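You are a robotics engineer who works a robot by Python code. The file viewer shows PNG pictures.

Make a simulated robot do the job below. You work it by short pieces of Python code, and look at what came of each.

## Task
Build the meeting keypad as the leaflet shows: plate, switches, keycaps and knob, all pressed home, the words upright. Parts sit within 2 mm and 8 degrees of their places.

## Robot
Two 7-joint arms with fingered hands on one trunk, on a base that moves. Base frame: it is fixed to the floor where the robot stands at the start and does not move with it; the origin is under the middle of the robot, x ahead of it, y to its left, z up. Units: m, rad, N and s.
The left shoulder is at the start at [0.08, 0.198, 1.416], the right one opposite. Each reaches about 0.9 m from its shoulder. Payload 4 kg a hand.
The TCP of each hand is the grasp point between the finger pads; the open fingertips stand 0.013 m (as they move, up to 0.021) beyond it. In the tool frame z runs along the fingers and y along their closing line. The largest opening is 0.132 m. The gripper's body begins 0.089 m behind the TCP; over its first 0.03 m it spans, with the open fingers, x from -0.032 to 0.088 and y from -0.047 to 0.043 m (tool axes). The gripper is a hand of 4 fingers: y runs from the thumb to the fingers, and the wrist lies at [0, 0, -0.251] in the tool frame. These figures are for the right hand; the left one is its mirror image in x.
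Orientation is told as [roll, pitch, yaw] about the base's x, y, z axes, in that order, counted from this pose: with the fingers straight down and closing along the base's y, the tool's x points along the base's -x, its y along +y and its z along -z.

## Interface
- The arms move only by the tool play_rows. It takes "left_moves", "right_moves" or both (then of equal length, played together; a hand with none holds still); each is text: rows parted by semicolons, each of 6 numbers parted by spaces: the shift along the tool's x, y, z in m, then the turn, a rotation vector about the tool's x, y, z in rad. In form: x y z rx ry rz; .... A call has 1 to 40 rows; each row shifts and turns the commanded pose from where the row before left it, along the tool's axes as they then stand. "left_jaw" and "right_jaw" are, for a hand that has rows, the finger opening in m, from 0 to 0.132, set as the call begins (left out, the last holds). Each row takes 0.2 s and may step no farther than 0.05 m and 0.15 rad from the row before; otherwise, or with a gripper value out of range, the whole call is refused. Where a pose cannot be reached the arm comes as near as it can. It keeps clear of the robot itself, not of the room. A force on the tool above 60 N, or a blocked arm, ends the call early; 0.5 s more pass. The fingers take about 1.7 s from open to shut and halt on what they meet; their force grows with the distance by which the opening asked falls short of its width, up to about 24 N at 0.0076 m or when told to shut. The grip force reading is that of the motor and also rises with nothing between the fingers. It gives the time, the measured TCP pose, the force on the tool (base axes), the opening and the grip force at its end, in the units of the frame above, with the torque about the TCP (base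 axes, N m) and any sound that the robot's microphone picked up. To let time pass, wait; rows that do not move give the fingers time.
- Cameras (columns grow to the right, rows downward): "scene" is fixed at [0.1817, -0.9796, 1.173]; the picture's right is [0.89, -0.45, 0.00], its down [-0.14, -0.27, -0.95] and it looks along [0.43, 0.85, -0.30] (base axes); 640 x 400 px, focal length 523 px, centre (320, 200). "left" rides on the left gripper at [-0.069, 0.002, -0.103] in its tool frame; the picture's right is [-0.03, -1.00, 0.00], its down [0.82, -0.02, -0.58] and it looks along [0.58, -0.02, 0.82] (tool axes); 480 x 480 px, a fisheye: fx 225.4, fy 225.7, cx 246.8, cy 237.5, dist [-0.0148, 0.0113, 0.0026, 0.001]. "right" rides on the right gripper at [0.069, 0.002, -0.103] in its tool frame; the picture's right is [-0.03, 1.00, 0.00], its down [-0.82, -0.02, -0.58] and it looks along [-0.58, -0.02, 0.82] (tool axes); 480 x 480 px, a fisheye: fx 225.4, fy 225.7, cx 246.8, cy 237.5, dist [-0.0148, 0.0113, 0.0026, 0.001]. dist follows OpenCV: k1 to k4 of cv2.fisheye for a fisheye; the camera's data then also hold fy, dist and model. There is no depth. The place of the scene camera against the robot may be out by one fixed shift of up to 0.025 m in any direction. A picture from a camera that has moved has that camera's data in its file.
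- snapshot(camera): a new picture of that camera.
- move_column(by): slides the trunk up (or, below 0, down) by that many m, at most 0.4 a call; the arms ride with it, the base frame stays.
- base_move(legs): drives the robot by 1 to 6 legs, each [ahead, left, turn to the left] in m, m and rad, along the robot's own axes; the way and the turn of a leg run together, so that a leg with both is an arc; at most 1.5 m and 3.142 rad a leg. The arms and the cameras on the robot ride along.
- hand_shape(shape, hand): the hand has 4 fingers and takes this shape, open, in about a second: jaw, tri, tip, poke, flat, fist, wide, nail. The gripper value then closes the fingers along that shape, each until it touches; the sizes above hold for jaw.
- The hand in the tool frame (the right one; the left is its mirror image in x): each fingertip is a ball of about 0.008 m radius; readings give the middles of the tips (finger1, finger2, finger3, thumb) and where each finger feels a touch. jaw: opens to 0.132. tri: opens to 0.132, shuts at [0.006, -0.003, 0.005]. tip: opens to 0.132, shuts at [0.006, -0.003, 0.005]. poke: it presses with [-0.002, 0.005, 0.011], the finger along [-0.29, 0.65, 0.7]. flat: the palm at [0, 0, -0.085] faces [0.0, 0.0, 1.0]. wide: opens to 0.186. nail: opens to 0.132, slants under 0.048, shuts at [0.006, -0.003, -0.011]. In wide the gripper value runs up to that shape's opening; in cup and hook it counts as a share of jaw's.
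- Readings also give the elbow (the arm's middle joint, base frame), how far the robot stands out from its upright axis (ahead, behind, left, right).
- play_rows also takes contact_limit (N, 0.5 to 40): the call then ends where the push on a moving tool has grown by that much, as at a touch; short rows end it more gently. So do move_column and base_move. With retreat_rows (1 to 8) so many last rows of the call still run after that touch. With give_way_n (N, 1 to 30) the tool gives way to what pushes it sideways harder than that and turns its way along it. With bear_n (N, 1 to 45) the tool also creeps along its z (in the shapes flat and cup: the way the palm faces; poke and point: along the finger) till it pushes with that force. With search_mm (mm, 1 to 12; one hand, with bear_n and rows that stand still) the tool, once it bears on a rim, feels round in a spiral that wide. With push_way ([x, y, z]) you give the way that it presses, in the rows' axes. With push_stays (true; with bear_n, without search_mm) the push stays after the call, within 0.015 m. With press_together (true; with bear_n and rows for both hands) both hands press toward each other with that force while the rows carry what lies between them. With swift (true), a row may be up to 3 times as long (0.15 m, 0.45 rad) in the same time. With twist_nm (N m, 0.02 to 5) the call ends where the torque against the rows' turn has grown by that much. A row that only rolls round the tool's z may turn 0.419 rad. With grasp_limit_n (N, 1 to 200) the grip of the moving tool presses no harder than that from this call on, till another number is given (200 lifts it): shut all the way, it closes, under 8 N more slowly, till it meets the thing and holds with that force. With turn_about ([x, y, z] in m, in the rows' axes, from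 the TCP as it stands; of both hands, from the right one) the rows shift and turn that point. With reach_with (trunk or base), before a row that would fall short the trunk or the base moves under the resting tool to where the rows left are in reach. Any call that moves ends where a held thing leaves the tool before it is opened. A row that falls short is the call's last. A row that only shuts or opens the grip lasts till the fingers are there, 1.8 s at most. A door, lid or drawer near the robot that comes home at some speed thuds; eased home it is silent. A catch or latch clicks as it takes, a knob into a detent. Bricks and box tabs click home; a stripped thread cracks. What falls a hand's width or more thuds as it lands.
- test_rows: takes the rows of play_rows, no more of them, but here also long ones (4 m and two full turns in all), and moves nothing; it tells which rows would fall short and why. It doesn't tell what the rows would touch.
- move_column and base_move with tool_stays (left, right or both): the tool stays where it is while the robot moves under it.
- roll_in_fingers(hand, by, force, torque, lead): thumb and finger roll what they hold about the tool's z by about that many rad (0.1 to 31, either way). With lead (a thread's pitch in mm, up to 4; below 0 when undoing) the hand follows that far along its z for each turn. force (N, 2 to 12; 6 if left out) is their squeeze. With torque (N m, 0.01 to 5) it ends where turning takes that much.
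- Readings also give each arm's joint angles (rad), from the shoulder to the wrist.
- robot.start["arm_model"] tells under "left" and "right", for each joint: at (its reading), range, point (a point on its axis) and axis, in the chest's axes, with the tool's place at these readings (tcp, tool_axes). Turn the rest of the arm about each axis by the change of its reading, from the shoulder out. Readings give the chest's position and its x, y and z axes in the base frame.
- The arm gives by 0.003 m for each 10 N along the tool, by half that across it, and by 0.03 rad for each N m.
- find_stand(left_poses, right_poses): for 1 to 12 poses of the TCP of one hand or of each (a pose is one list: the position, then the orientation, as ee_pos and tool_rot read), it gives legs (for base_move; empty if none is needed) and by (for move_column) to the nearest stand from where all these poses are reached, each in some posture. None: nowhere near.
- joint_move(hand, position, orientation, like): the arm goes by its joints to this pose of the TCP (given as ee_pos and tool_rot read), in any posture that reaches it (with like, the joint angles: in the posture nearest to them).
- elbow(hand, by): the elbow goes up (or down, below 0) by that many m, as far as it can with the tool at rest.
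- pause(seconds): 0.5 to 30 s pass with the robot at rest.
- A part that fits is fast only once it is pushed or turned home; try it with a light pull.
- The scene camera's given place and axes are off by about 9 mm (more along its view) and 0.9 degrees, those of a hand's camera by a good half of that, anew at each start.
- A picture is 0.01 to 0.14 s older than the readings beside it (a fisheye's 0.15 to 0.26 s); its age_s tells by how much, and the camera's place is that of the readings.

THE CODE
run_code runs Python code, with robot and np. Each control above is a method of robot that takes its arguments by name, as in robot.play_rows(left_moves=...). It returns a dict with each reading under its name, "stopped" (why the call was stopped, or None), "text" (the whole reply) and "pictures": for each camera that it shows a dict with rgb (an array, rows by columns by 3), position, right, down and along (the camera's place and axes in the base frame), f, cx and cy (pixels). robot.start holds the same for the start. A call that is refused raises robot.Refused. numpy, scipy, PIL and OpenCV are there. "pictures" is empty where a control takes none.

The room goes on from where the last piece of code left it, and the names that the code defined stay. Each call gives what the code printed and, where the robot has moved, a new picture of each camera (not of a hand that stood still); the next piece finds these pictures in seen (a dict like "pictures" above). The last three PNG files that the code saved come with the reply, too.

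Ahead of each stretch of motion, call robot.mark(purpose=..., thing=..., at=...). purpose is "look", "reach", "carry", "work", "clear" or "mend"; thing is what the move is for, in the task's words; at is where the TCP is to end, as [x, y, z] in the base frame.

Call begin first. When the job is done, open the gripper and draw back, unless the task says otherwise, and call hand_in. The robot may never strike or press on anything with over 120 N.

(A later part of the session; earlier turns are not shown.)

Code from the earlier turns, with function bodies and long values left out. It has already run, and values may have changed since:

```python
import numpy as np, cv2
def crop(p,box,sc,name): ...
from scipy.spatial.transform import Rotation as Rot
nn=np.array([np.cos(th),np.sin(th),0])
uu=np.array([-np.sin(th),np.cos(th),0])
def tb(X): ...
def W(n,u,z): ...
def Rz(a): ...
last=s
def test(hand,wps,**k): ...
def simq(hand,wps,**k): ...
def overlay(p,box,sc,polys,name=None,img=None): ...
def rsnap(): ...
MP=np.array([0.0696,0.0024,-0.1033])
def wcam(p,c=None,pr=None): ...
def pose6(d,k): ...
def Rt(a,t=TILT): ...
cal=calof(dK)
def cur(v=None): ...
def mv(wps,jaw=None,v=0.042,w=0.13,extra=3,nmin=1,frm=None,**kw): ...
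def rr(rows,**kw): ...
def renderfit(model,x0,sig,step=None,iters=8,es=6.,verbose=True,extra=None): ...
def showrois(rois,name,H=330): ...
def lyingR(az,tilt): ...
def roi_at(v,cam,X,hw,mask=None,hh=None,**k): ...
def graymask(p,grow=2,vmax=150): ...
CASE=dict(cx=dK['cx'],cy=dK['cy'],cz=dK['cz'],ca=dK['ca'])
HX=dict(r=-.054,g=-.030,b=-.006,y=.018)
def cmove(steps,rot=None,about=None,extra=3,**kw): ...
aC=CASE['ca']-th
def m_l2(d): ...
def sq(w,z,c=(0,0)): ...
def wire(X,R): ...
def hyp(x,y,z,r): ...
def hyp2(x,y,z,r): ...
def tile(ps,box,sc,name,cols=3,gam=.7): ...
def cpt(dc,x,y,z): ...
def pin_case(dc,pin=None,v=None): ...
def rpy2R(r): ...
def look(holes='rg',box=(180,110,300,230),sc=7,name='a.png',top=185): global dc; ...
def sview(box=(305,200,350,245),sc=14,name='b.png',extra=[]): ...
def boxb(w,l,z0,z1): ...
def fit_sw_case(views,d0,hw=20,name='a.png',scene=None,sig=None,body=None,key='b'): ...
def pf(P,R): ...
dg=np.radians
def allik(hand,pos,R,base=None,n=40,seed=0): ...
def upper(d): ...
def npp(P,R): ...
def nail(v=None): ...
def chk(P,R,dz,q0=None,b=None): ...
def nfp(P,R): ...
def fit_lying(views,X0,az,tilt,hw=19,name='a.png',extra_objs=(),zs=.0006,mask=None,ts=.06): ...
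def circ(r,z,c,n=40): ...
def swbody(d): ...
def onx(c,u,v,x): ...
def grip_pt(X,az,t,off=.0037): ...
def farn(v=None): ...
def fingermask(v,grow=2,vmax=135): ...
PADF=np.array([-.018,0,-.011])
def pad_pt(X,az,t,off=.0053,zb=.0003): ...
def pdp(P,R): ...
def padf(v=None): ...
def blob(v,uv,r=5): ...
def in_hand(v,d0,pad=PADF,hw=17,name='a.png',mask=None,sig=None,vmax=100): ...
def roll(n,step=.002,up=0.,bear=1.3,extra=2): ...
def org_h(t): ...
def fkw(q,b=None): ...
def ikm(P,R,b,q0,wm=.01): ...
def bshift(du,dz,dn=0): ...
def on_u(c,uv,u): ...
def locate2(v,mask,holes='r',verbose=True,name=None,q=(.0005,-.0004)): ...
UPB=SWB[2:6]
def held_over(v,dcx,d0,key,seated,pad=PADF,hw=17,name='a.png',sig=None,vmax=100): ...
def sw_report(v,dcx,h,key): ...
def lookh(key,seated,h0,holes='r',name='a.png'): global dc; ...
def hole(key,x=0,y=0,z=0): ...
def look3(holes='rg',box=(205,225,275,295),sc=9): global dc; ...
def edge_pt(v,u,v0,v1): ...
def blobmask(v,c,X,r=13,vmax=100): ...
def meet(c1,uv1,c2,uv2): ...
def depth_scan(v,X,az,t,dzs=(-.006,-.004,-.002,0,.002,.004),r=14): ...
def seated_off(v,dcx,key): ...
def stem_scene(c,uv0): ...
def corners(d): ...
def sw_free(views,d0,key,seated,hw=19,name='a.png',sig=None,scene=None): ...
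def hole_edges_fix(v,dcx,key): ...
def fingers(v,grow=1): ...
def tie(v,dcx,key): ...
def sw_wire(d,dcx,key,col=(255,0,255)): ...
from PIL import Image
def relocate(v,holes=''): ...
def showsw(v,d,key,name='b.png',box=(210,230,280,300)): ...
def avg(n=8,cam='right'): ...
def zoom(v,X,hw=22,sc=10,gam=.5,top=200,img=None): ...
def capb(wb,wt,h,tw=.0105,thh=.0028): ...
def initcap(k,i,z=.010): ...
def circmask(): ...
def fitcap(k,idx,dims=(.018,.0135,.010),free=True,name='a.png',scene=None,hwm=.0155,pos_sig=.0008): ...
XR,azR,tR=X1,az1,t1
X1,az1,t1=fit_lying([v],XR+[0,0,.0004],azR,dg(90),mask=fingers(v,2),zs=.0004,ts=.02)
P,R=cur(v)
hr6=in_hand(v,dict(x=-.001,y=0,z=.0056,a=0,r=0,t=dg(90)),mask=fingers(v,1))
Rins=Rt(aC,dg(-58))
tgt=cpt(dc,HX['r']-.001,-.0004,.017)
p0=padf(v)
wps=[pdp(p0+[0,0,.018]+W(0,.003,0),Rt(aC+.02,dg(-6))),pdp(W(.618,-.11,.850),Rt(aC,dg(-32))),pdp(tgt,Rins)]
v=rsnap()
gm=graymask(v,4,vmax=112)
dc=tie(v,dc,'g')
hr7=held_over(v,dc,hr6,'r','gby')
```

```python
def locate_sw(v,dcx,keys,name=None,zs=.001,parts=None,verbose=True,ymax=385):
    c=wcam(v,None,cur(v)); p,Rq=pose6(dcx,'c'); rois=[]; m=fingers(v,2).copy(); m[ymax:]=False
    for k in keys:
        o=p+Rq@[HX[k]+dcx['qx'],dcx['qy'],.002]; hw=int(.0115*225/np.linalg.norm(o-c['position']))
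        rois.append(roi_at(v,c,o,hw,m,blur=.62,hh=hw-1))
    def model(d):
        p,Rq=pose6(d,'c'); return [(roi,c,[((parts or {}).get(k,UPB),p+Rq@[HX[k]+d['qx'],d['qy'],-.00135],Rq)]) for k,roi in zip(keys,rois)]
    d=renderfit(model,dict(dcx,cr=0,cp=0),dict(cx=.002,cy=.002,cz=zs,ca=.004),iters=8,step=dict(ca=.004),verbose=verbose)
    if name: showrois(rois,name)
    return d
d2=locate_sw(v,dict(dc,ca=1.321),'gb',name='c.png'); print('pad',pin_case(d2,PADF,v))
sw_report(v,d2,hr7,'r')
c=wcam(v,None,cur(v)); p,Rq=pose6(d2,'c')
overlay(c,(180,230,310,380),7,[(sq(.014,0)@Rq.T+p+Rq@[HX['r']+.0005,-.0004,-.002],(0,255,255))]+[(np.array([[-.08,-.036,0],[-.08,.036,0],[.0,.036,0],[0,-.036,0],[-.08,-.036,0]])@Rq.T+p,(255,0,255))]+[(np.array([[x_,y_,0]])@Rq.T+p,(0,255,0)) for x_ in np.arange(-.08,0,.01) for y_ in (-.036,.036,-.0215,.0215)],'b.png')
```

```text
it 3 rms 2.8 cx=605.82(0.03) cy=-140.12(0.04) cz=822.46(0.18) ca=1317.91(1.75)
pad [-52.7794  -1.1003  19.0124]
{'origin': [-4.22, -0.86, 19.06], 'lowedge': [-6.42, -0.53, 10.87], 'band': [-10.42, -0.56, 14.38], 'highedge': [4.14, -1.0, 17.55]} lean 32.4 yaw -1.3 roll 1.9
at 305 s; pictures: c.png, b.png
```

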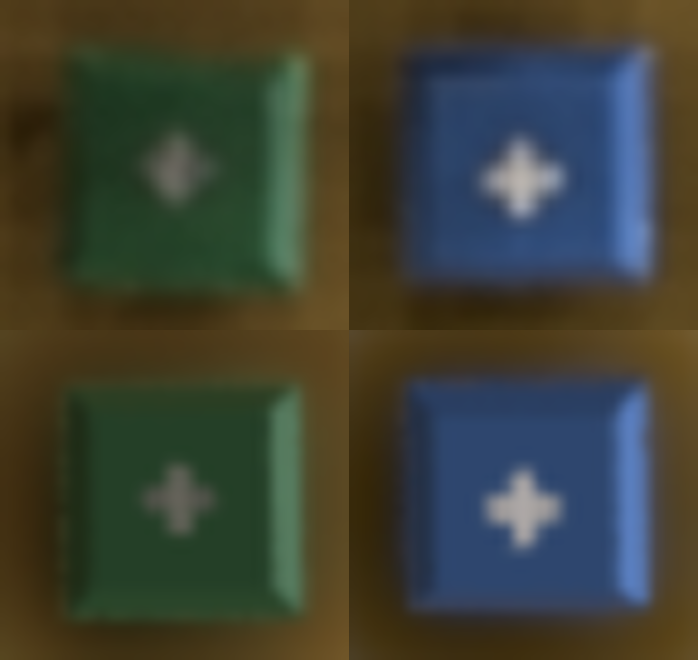

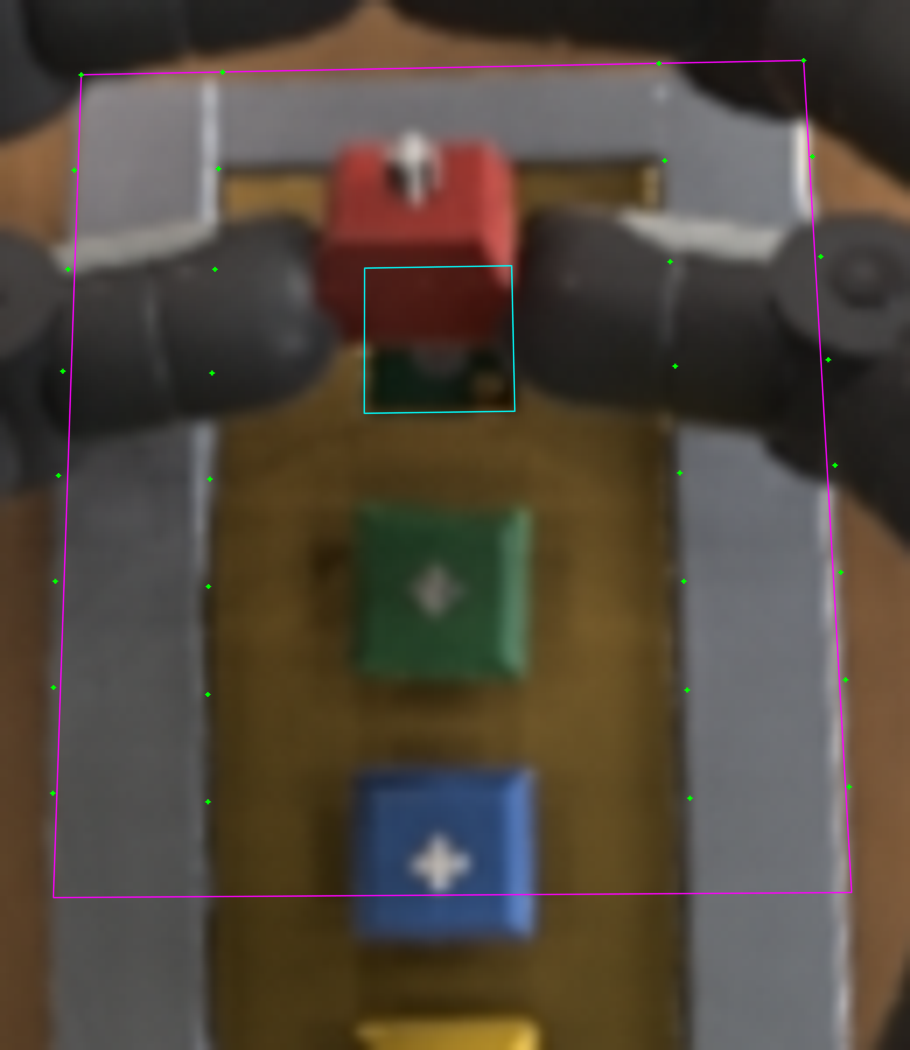

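```python
dc=d2
r=cmove([[.0005,.0003,-.003],[.0005,.0003,-.003],[.0002,0,-.002],[0,0,-.001]],rot=[0,0,dg(1.3)],about=PADF,extra=3)
def lookr(h0,key='r',seated='gby',keys='gb'):
    global dc
    v=rsnap(); dc=locate_sw(v,dc,keys); print('pad',pin_case(dc,PADF,v)); h=held_over(v,dc,h0,key,seated); sw_report(v,dc,h,key)
    c=wcam(v,None,cur(v)); p,Rq=pose6(dc,'c'); img=(np.clip(v['rgb']/200,0,1)**.6*255).astype(np.uint8)
    overlay(c,(200,230,285,320),10,[(sq(.014,0)@Rq.T+p+Rq@[HX[key]+.0005,-.0004,-.002],(0,255,255))],'b.png',img=img); return v,h
v,hr8=lookr(hr7)
```

```text
t 306.5 pinch [ 0.6253 -0.0527  0.8543] rot [0.006, 1.011, 1.347] F [-0.3, 0.2, 0.2] mean [-0.03, 0.25, 0.06] w 0.0038 g 2.7 q7 -0.499
  | right_touch: [-, [-0.0164, 0.0059, -0.011], [-0.0155, -0.0073, -0.011], -]
it 7 rms 2.2 cx=607.25(0.04) cy=-139.01(0.04) cz=823.53(0.16) ca=1317.64(1.73)
pad [-53.9061  -0.19     8.7006]
it 6 rms 5.1 x=1.25(0.14) y=-0.33(0.07) z=5.12(0.18) a=-21.18(9.78) r=-24.06(9.52) t=1588.61(12.39)
pad in body [-5.087  -0.4817 -1.3351] angle in hand 91.0
{'origin': [-5.4, -0.23, 9.04], 'lowedge': [-7.5, -0.23, 0.81], 'band': [-11.54, -0.19, 4.27], 'highedge': [2.97, -0.3, 7.64]} lean 33.1 yaw -0.5 roll -0.1
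at 307 s; pictures: scene, right, a.png, b.png
```

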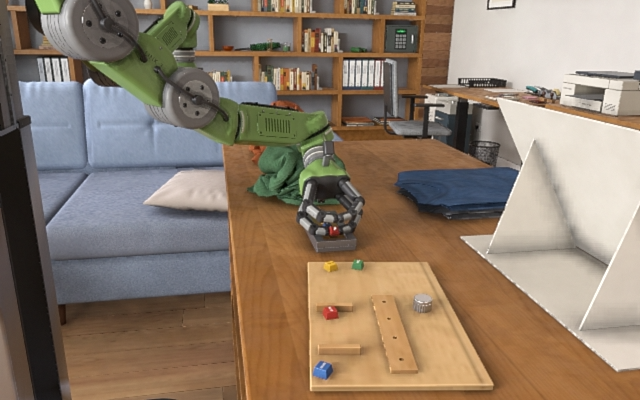

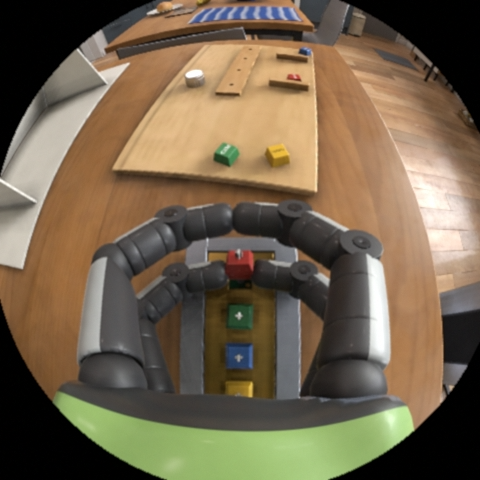

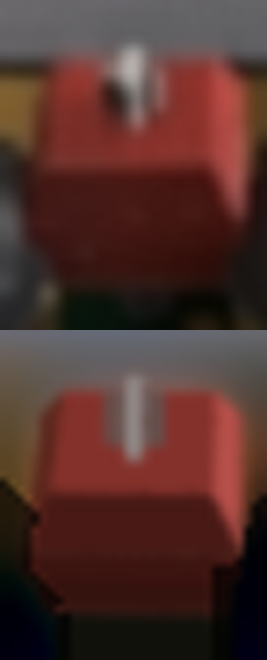

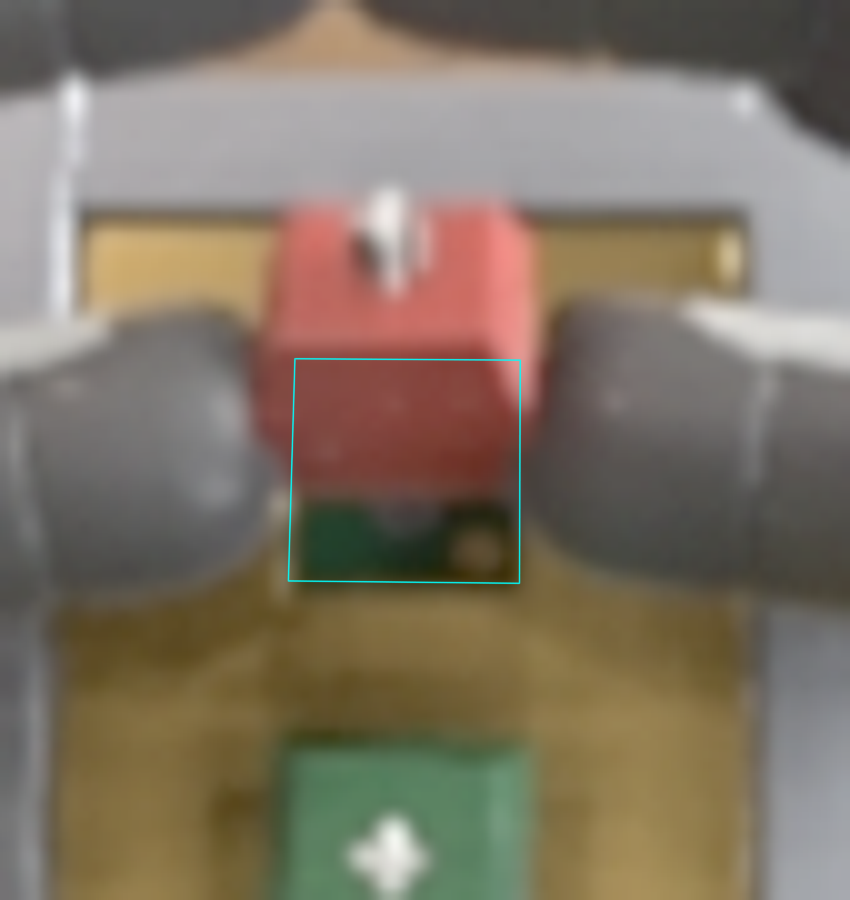

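```python
r=cmove([[.0012,.0001,0],[.0011,.0001,0]],extra=3)
v,hr9=lookr(hr8)
```

```text
t 307.6 pinch [ 0.6239 -0.0495  0.8546] rot [0.006, 1.011, 1.347] F [-0.3, 0.7, 0.5] mean [-0.45, -0.13, 0.41] w 0.0038 g 2.7 q7 -0.499
  | right_touch: [-, [-0.0157, 0.007, -0.0116], [-0.0158, -0.008, -0.0109], -]
it 2 rms 2.5 cx=606.67(0.04) cy=-138.36(0.04) cz=824.09(0.19) ca=1316.98(1.85)
pad [-51.0432   0.4581   8.5632]
it 5 rms 6.2 x=1.91(0.16) y=-0.08(0.06) z=5.03(0.19) a=5.28(8.28) r=-44.15(7.67) t=1539.75(12.75)
pad in body [-5.0759 -0.2912 -1.7551] angle in hand 88.2
{'origin': [-2.81, 0.66, 9.51], 'lowedge': [-5.31, 0.94, 1.4], 'band': [-9.18, 0.87, 5.04], 'highedge': [5.48, 0.63, 7.7]} lean 30.3 yaw -0.6 roll 1.9
at 308 s; pictures: scene, a.png, b.png
```

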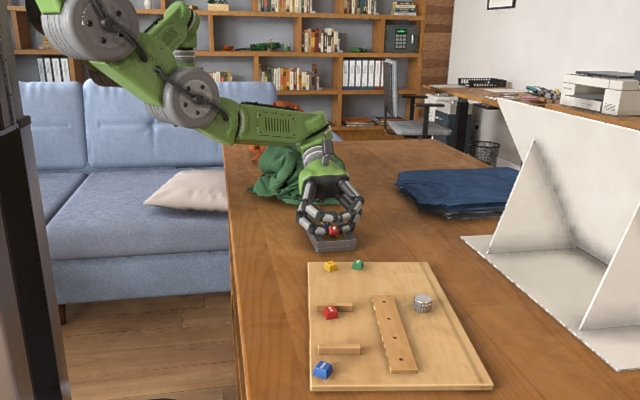

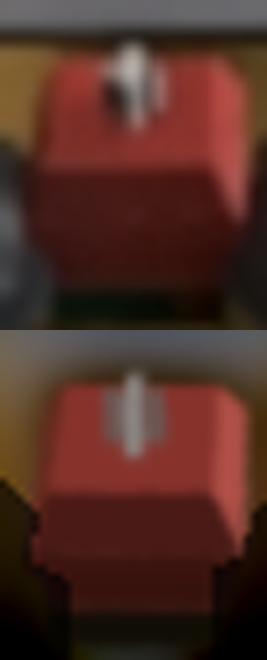

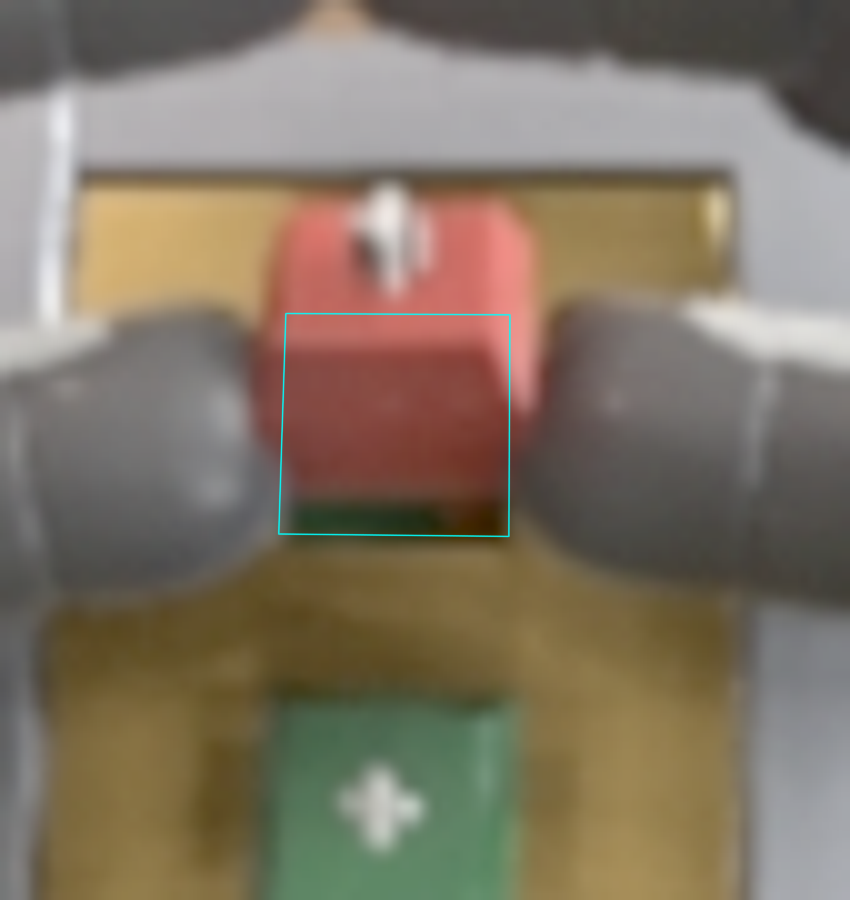

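```python
print(cal*1e3, MP)
c=wcam(v,None,cur(v)); p,Rq=pose6(dc,'c'); o=p+Rq@[HX['r']+.0005,-.0004,-.002]; print('cam in case',Rq.T@(c['position']-o)*1e3)
img=(np.clip(v['rgb']/200,0,1)**.6*255).astype(np.uint8); ims=[]
for yy in (0.,.0008):
    d=dict(x=-.0027,y=yy,z=.0092,a=0,r=0,t=dg(-32))
    X=np.array([d['x'],d['y'],d['z']]); Rl=Rot.from_rotvec([0,d['t'],0]).as_matrix()
    L=[sq(.0125,-.00575),sq(.0155,-.00065),sq(.0155,.002),sq(.0114,.0058),np.array([[0,0,.010]])]
    ims.append(overlay(c,(215,243,265,290),15,[((l@Rl.T+X)@Rq.T+o,(0,255,255)) for l in L],img=img))
Image.fromarray(np.hstack(ims)).save('b.png')
```

```text
[  2.9075   4.1051   1.8046  -0.7573 -18.1528   1.2365] [ 0.0696  0.0024 -0.1033]
cam in case [ 30.852    7.5034 135.3545]
at 308 s; pictures: b.png
```

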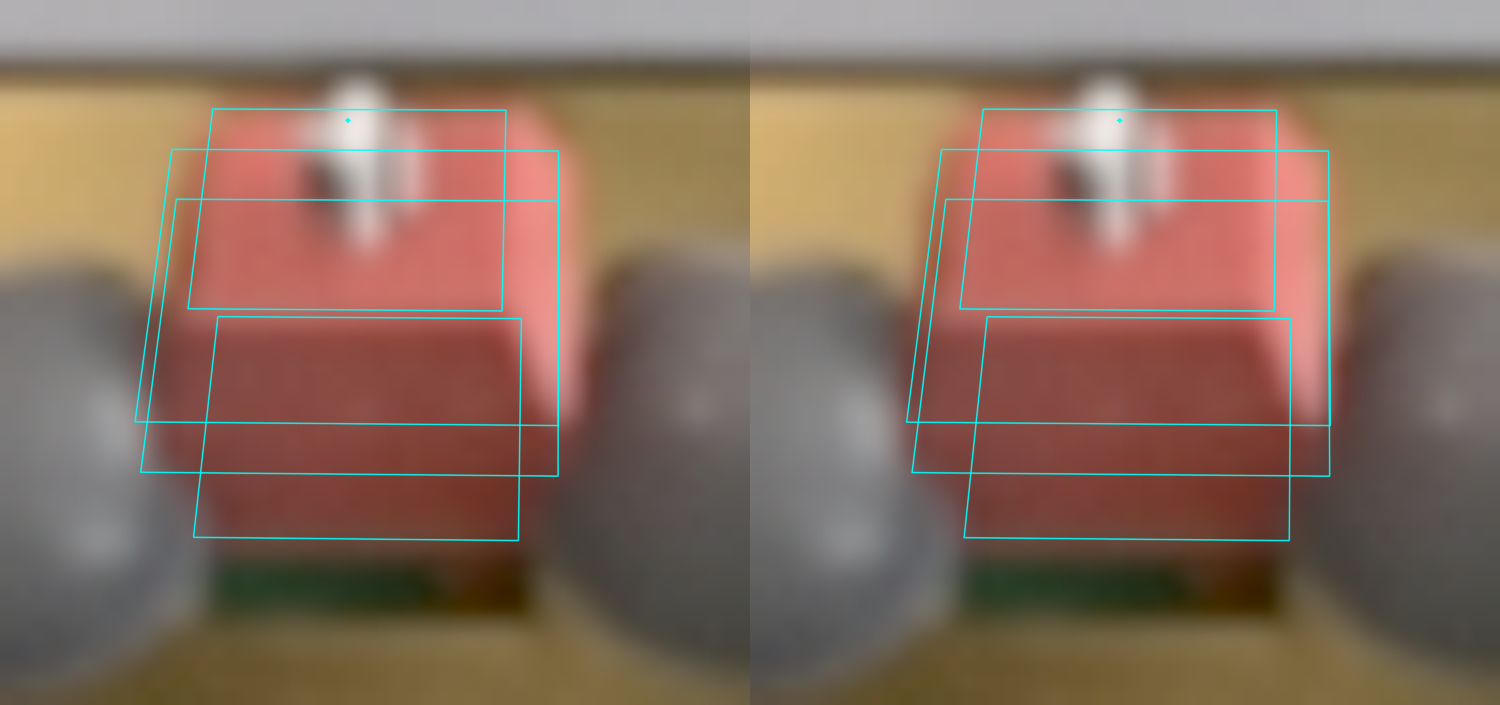

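```python
r=cmove([[0,-.0003,-.0002],[0,-.0003,-.0003]],extra=3)
hav=dict(hr9); 
for k in 'xyzart': hav[k]=np.mean([hr8[k],hr9[k]])
v,hr10=lookr(hav)
```

```text
t 308.7 pinch [ 0.6244 -0.0495  0.854 ] rot [0.006, 1.011, 1.347] F [0.4, -0.7, -0.1] mean [-0.2, 0.0, -0.11] w 0.0038 g 2.5 q7 -0.494
  | right_touch: [-, [-0.0158, 0.0068, -0.0108], [-0.0162, -0.0077, -0.0112], -]
it 3 rms 2.6 cx=606.45(0.03) cy=-138.15(0.03) cz=823.18(0.16) ca=1315.80(1.55)
pad [-51.2748  -0.3649   8.7876]
it 5 rms 6.4 x=2.27(0.18) y=-0.10(0.06) z=4.66(0.20) a=2.00(7.87) r=-42.45(8.00) t=1538.65(11.23)
pad in body [-4.7273 -0.2894 -2.1225] angle in hand 88.2
{'origin': [-2.93, -0.19, 10.24], 'lowedge': [-5.44, 0.07, 2.13], 'band': [-9.3, -0.0, 5.78], 'highedge': [5.36, -0.21, 8.41]} lean 30.2 yaw -0.5 roll 1.7
at 309 s; pictures: scene, a.png, b.png
```

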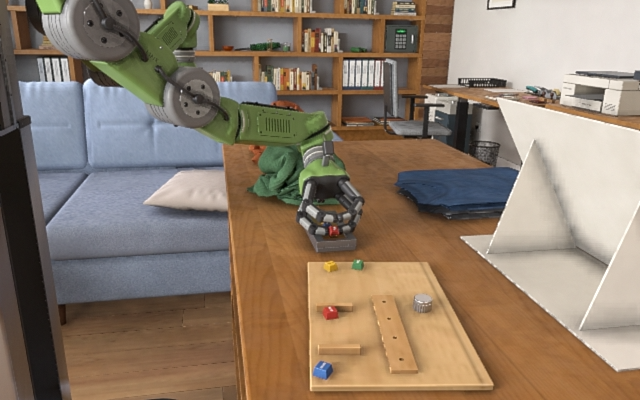

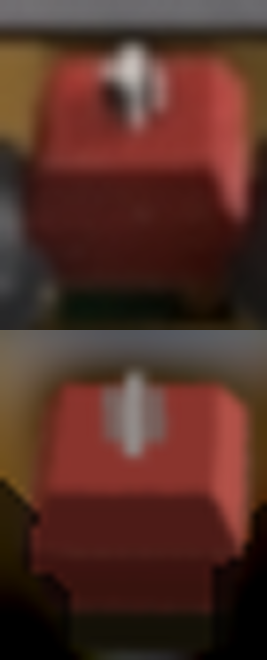

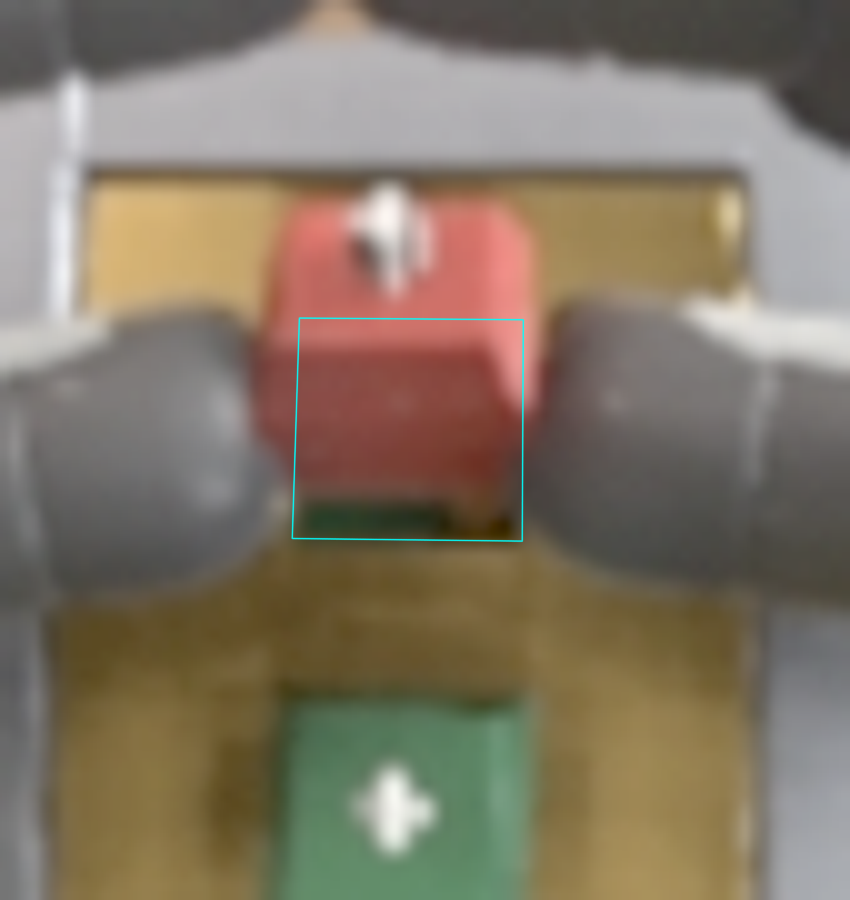

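```python
r=cmove([[0,0,-.0006]]*4,extra=3,contact_limit=2.2)
v,hr11=lookr(hav)
```

```text
t 310.3 pinch [ 0.6252 -0.0489  0.8522] rot [0.007, 1.01, 1.348] F [0.0, -1.0, 1.4] mean [0.03, -0.16, 0.85] w 0.0038 g 2.6 q7 -0.482
  | right_touch: [-, [-0.0184, 0.0094, -0.0112], [-0.0205, -0.0139, -0.01], -]
it 4 rms 2.5 cx=607.57(0.03) cy=-137.93(0.03) cz=822.41(0.16) ca=1312.77(1.52)
pad [-51.118   -0.4148   7.8172]
it 1 rms 6.4 x=1.69(0.18) y=-0.22(0.07) z=4.92(0.21) a=-12.12(9.59) r=-34.48(8.85) t=1573.53(12.78)
pad in body [-4.9032 -0.4087 -1.7015] angle in hand 90.2
{'origin': [-2.68, -0.37, 8.63], 'lowedge': [-4.89, -0.25, 0.44], 'band': [-8.88, -0.26, 3.95], 'highedge': [5.68, -0.42, 7.11]} lean 32.3 yaw -0.5 roll 0.7
at 310 s; pictures: scene, a.png, b.png
```

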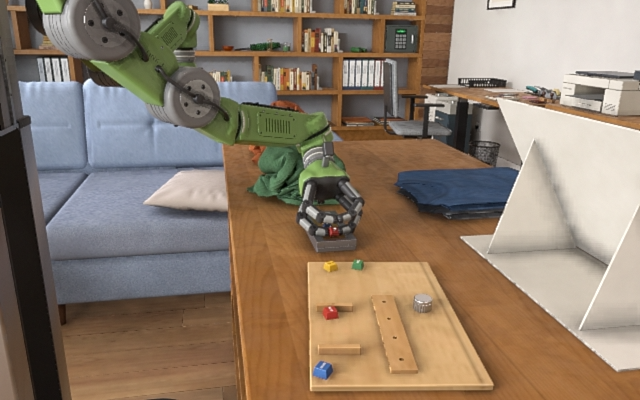

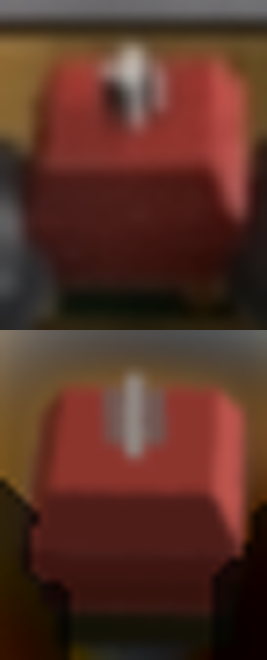

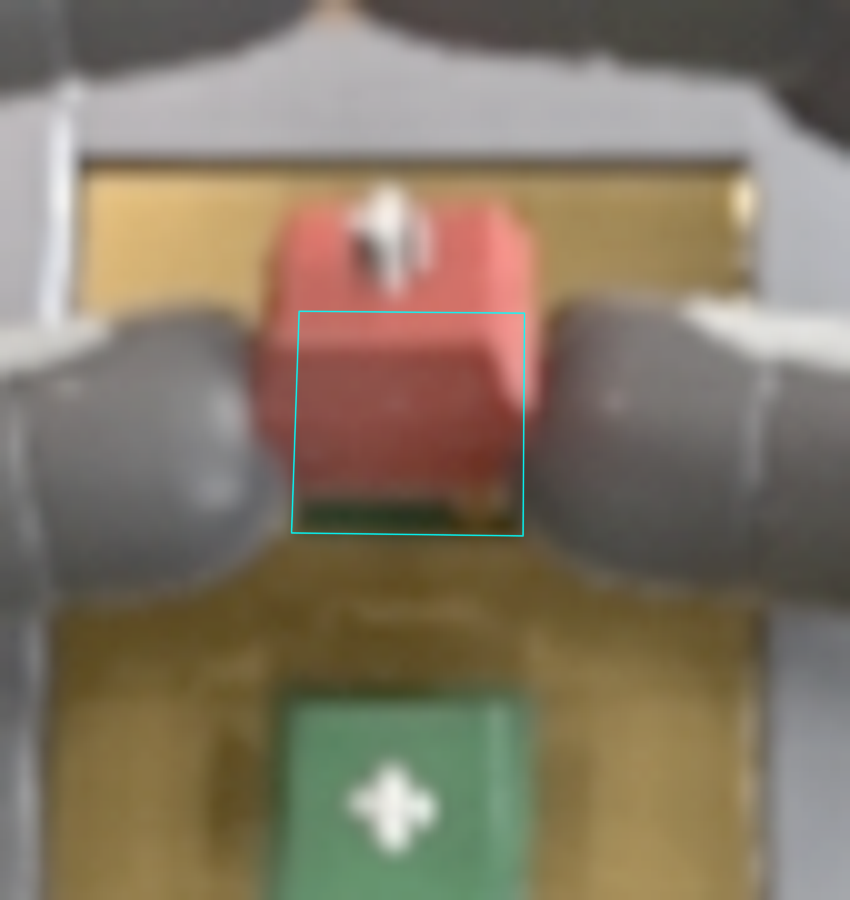

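```python
P,R=cur(v)
robot.mark(purpose='clear',thing='red switch',at=(P+[0,0,.001]).round(4).tolist())
r=cmove([[0,0,0],[0,0,.0003],[0,0,.0004]],extra=3,right_jaw=.018)
v=rsnap(); dc=locate_sw(v,dc,'gb'); vA,dcA=v,dict(dc)
res=[sw_free([(v,dc)],dict(x=x_,y=0,z=z_,a=0,r=0,t=t_),'r','gby',sig=dict(x=.002,y=.001,z=.0015,a=.08,r=.12,t=.25)) for x_,z_,t_ in ((-.0012,.004,-.25),(0,.003,0))]
dr1=min(res,key=lambda d:d['_cost']); showsw(v,dr1,'r',box=(205,225,285,305))
```

```text
t 312.3 pinch [ 0.6255 -0.0495  0.8529] rot [0.01, 1.008, 1.348] F [-0.5, 1.6, 3.8] mean [-0.26, 1.31, 3.03] w 0.0182 g 0.0 q7 -0.483
  | right_touch: [-, [-0.0241, 0.022, -0.0071], [-0.0249, -0.021, -0.0085], -]
it 6 rms 2.6 cx=607.17(0.03) cy=-138.55(0.03) cz=823.15(0.13) ca=1316.60(1.75)
it 11 rms 5.5 x=0.95(0.11) y=-0.09(0.09) z=2.14(0.23) a=7.33(9.93) r=-11.72(13.33) t=-372.45(13.37)
deg a,r,t [  0.4  -0.7 -21.3]
bottom [[-2.7, -6.4, -5.4], [-2.8, 6.1, -5.6], [8.8, 6.2, -1.0], [8.9, -6.3, -0.9]]
chamfer [[-3.9, -7.1, -4.3], [-3.9, 6.7, -4.5], [8.9, 6.8, 0.6], [9.0, -7.0, 0.7]]
band [[-6.0, -7.9, -1.2], [-6.1, 7.6, -1.4], [8.4, 7.7, 4.3], [8.4, -7.8, 4.4]]
top [[-6.4, -5.8, 5.5], [-6.5, 5.6, 5.4], [4.1, 5.7, 9.6], [4.2, -5.7, 9.7]]
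it 4 rms 5.4 x=0.88(0.12) y=-0.13(0.09) z=1.68(0.24) a=5.64(9.71) r=-3.95(13.08) t=-370.77(13.65)
deg a,r,t [  0.3  -0.2 -21.2]
bottom [[-2.8, -6.4, -5.9], [-2.9, 6.1, -6.0], [8.8, 6.1, -1.4], [8.8, -6.4, -1.4]]
chamfer [[-4.0, -7.1, -4.8], [-4.0, 6.7, -4.9], [8.8, 6.8, 0.1], [8.9, -7.0, 0.2]]
band [[-6.1, -7.9, -1.7], [-6.1, 7.6, -1.8], [8.3, 7.7, 3.9], [8.4, -7.8, 3.9]]
top [[-6.5, -5.9, 5.0], [-6.6, 5.5, 5.0], [4.1, 5.6, 9.1], [4.1, -5.8, 9.2]]
at 312 s; pictures: scene, right, a.png, b.png
```

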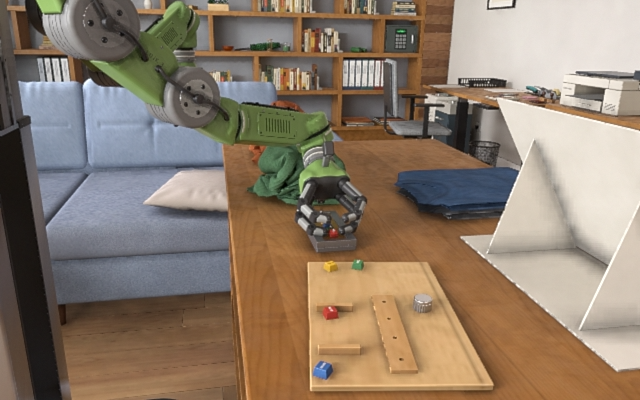

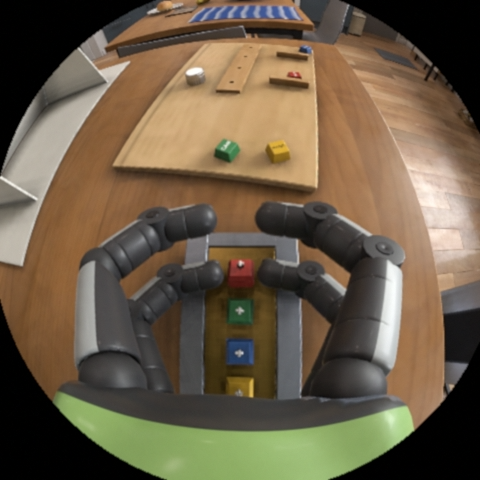

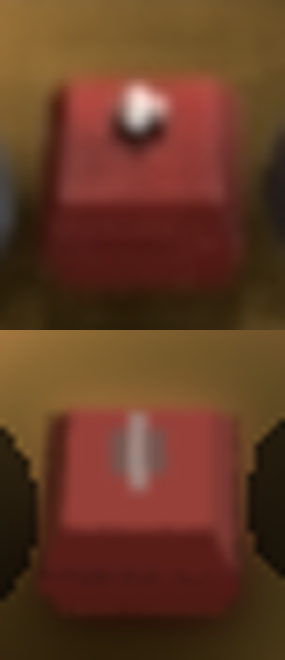

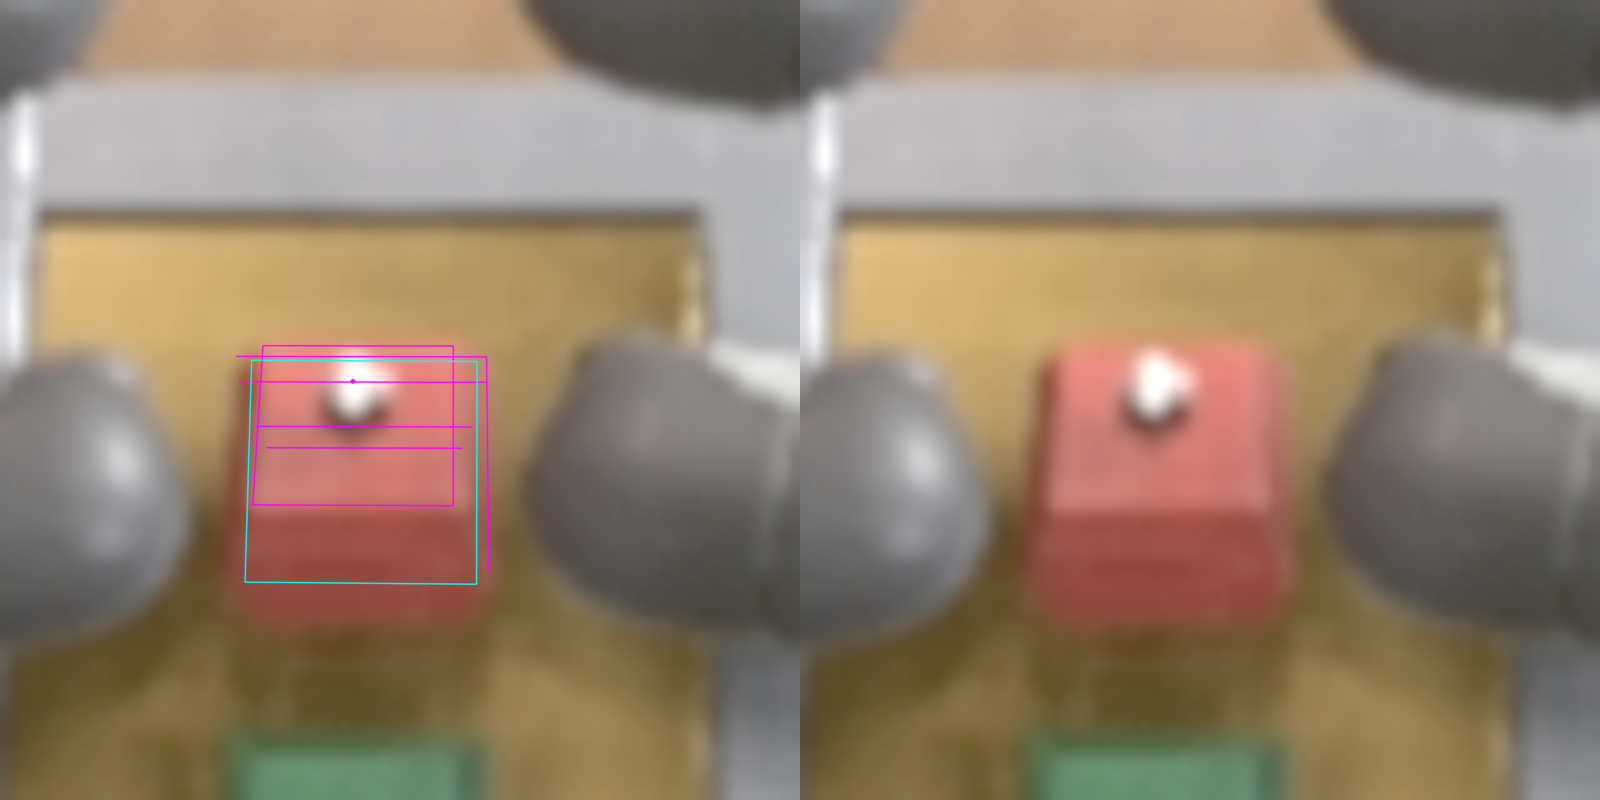

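```python
print(pin_case(dc,PADF,v))
P,R=cur(v)
robot.mark(purpose='work',thing='red switch',at=(P+Rz(CASE['ca'])@[-.0028,0,.0003]).round(4).tolist())
r=cmove([[0,0,.0003]]+[[0,0,0]]*6+[[-.0009,0,0]]*3,extra=3,right_jaw=0.,grasp_limit_n=2.5)
v=rsnap(); dc=locate_sw(v,dc,'gb'); print(pin_case(dc,PADF,v),v['tips'][1:3]*1e3)
res=[sw_free([(v,dc)],dict(x=x_,y=0,z=z_,a=0,r=0,t=t_),'r','gby',sig=dict(x=.002,y=.001,z=.0005,a=.08,r=.12,t=.25)) for x_,z_,t_ in ((-.001,.0035,-.33),(0,.003,0))]
dr2=min(res,key=lambda d:d['_cost']); showsw(v,dr2,'r',box=(205,225,285,305))
```

```text
[-51.06    -0.623    7.8079]
t 315.9 pinch [ 0.6256 -0.0508  0.8525] rot [0.007, 1.011, 1.346] F [1.4, 0.3, 3.2] mean [1.2, 0.35, 2.08] w 0.0045 g 2.2 q7 -0.485
  | right_touch: [-, [-0.0205, 0.0102, -0.0101], [-0.0213, -0.0112, -0.0099], -]
it 4 rms 2.1 cx=607.79(0.04) cy=-138.31(0.03) cz=823.16(0.16) ca=1317.86(1.74)
[-52.7104  -0.1972   7.3878] [[-17.9  14.8 -11.2]
 [-18.1 -13.4 -11.7]]
it 7 rms 4.1 x=1.06(0.14) y=0.37(0.21) z=3.18(0.31) a=36.48(23.39) r=-27.63(30.41) t=-457.04(22.19)
deg a,r,t [  2.1  -1.6 -26.2]
bottom [[-1.8, -6.2, -4.6], [-2.2, 6.3, -4.9], [9.0, 6.8, 0.6], [9.4, -5.7, 0.9]]
chamfer [[-3.0, -6.8, -3.5], [-3.4, 6.9, -3.9], [8.9, 7.5, 2.2], [9.4, -6.3, 2.6]]
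band [[-5.4, -7.7, -0.6], [-5.8, 7.8, -1.0], [8.1, 8.4, 5.8], [8.5, -7.1, 6.2]]
top [[-6.4, -5.5, 6.0], [-6.8, 5.9, 5.7], [3.4, 6.3, 10.7], [3.8, -5.0, 11.1]]
it 6 rms 4.2 x=0.98(0.15) y=0.33(0.24) z=3.02(0.31) a=16.88(21.70) r=-20.33(32.88) t=-429.58(21.41)
deg a,r,t [  1.   -1.2 -24.6]
bottom [[-2.2, -6.1, -4.7], [-2.4, 6.4, -4.9], [9.0, 6.6, 0.3], [9.1, -5.9, 0.5]]
chamfer [[-3.4, -6.8, -3.6], [-3.6, 7.0, -3.9], [9.0, 7.3, 1.8], [9.1, -6.5, 2.1]]
band [[-5.7, -7.6, -0.7], [-5.9, 7.9, -1.0], [8.2, 8.2, 5.5], [8.4, -7.3, 5.8]]
top [[-6.5, -5.4, 6.0], [-6.7, 6.0, 5.8], [3.7, 6.2, 10.5], [3.8, -5.2, 10.8]]
at 316 s; pictures: scene, right, a.png, b.png
```

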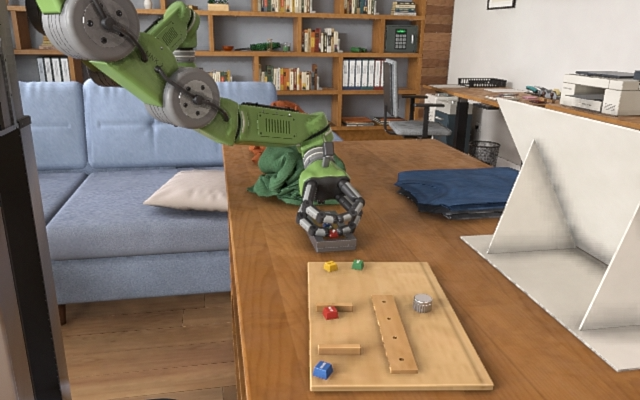

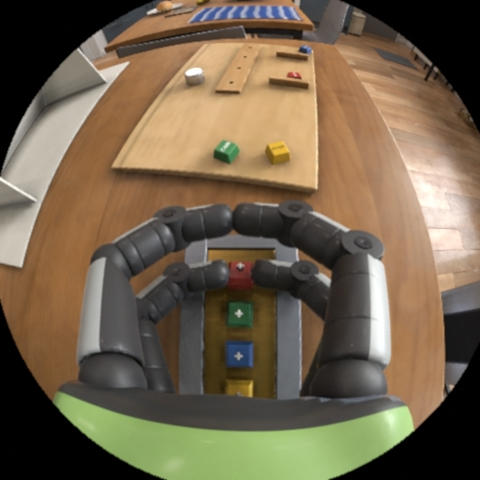

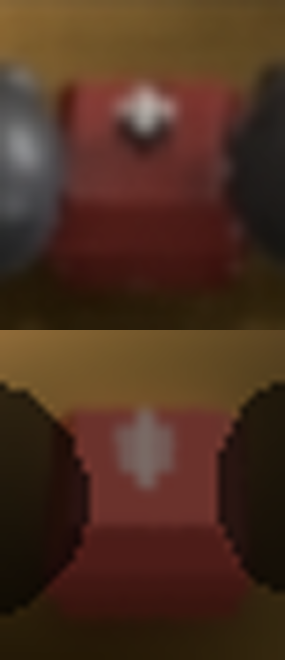

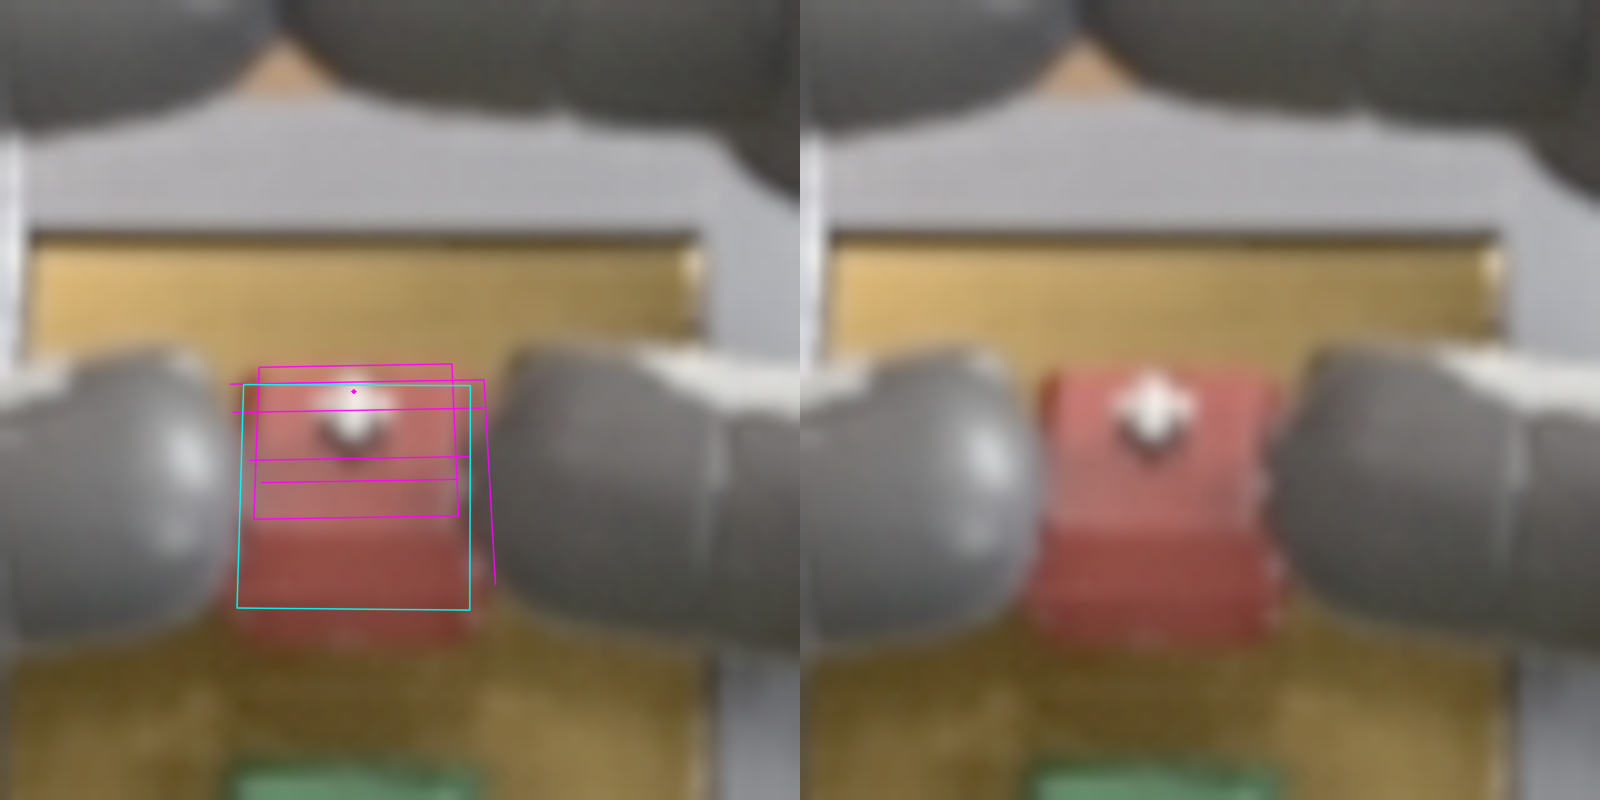

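```python
r=cmove([[.0005,0,.001],[.0003,0,.0008]]+[[0,0,0]]*3+[[-.0009,0,0]]*3,extra=3,right_jaw=0.,grasp_limit_n=3)
v=rsnap(); dc=locate_sw(v,dc,'gb'); print(pin_case(dc,PADF,v),v['tips'][1:3]*1e3)
res=[sw_free([(v,dc)],dict(x=x_,y=0,z=z_,a=0,r=0,t=t_),'r','gby',sig=dict(x=.002,y=.001,z=.0005,a=.08,r=.12,t=.25)) for x_,z_,t_ in ((-.001,.0035,-.33),(0,.003,0))]
dr3=min(res,key=lambda d:d['_cost']); showsw(v,dr3,'r',box=(205,225,285,305))
```

```text
t 318.2 pinch [ 0.6241 -0.0546  0.8536] rot [0.007, 1.011, 1.348] F [0.2, 1.7, -0.1] mean [0.93, 0.68, 0.64] w 0.004 g 3.3 q7 -0.503
  | right_touch: [-, [-0.0193, 0.008, -0.0042], [-0.0204, -0.0079, -0.006], -]
it 3 rms 2.4 cx=606.53(0.04) cy=-138.47(0.03) cz=823.64(0.17) ca=1320.14(1.70)
[-56.0436   0.4565   7.9222] [[-18.4  13.3 -11.4]
 [-18.1 -13.4 -11.7]]
it 3 rms 4.8 x=-1.76(0.12) y=0.93(0.21) z=3.29(0.28) a=-21.46(17.23) r=-48.99(26.68) t=-290.94(15.76)
deg a,r,t [ -1.2  -2.8 -16.7]
bottom [[-6.3, -5.5, -3.7], [-5.9, 6.9, -4.3], [6.0, 6.8, -0.7], [5.7, -5.7, -0.1]]
chamfer [[-7.3, -6.1, -2.5], [-6.9, 7.7, -3.1], [6.3, 7.5, 0.8], [5.9, -6.3, 1.5]]
band [[-9.2, -6.7, 0.8], [-8.8, 8.7, 0.1], [6.1, 8.5, 4.5], [5.6, -7.0, 5.3]]
top [[-9.0, -4.4, 7.5], [-8.7, 7.0, 6.9], [2.2, 6.9, 10.2], [1.9, -4.5, 10.7]]
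it 5 rms 7.2 x=0.72(0.10) y=-0.04(0.24) z=2.88(0.22) a=24.80(14.27) r=82.47(37.14) t=121.19(22.38)
deg a,r,t [1.4 4.7 6.9]
bottom [[-6.1, -6.0, -2.6], [-6.3, 6.5, -1.5], [6.1, 6.8, -3.0], [6.3, -5.6, -4.1]]
chamfer [[-6.5, -6.8, -1.1], [-6.8, 7.0, 0.0], [6.9, 7.4, -1.6], [7.2, -6.4, -2.8]]
band [[-6.9, -7.9, 2.5], [-7.2, 7.5, 3.8], [8.2, 8.0, 1.9], [8.5, -7.5, 0.7]]
top [[-4.1, -6.3, 8.8], [-4.3, 5.0, 9.8], [7.0, 5.4, 8.4], [7.2, -6.0, 7.5]]
at 318 s; pictures: scene, right, a.png, b.png
```

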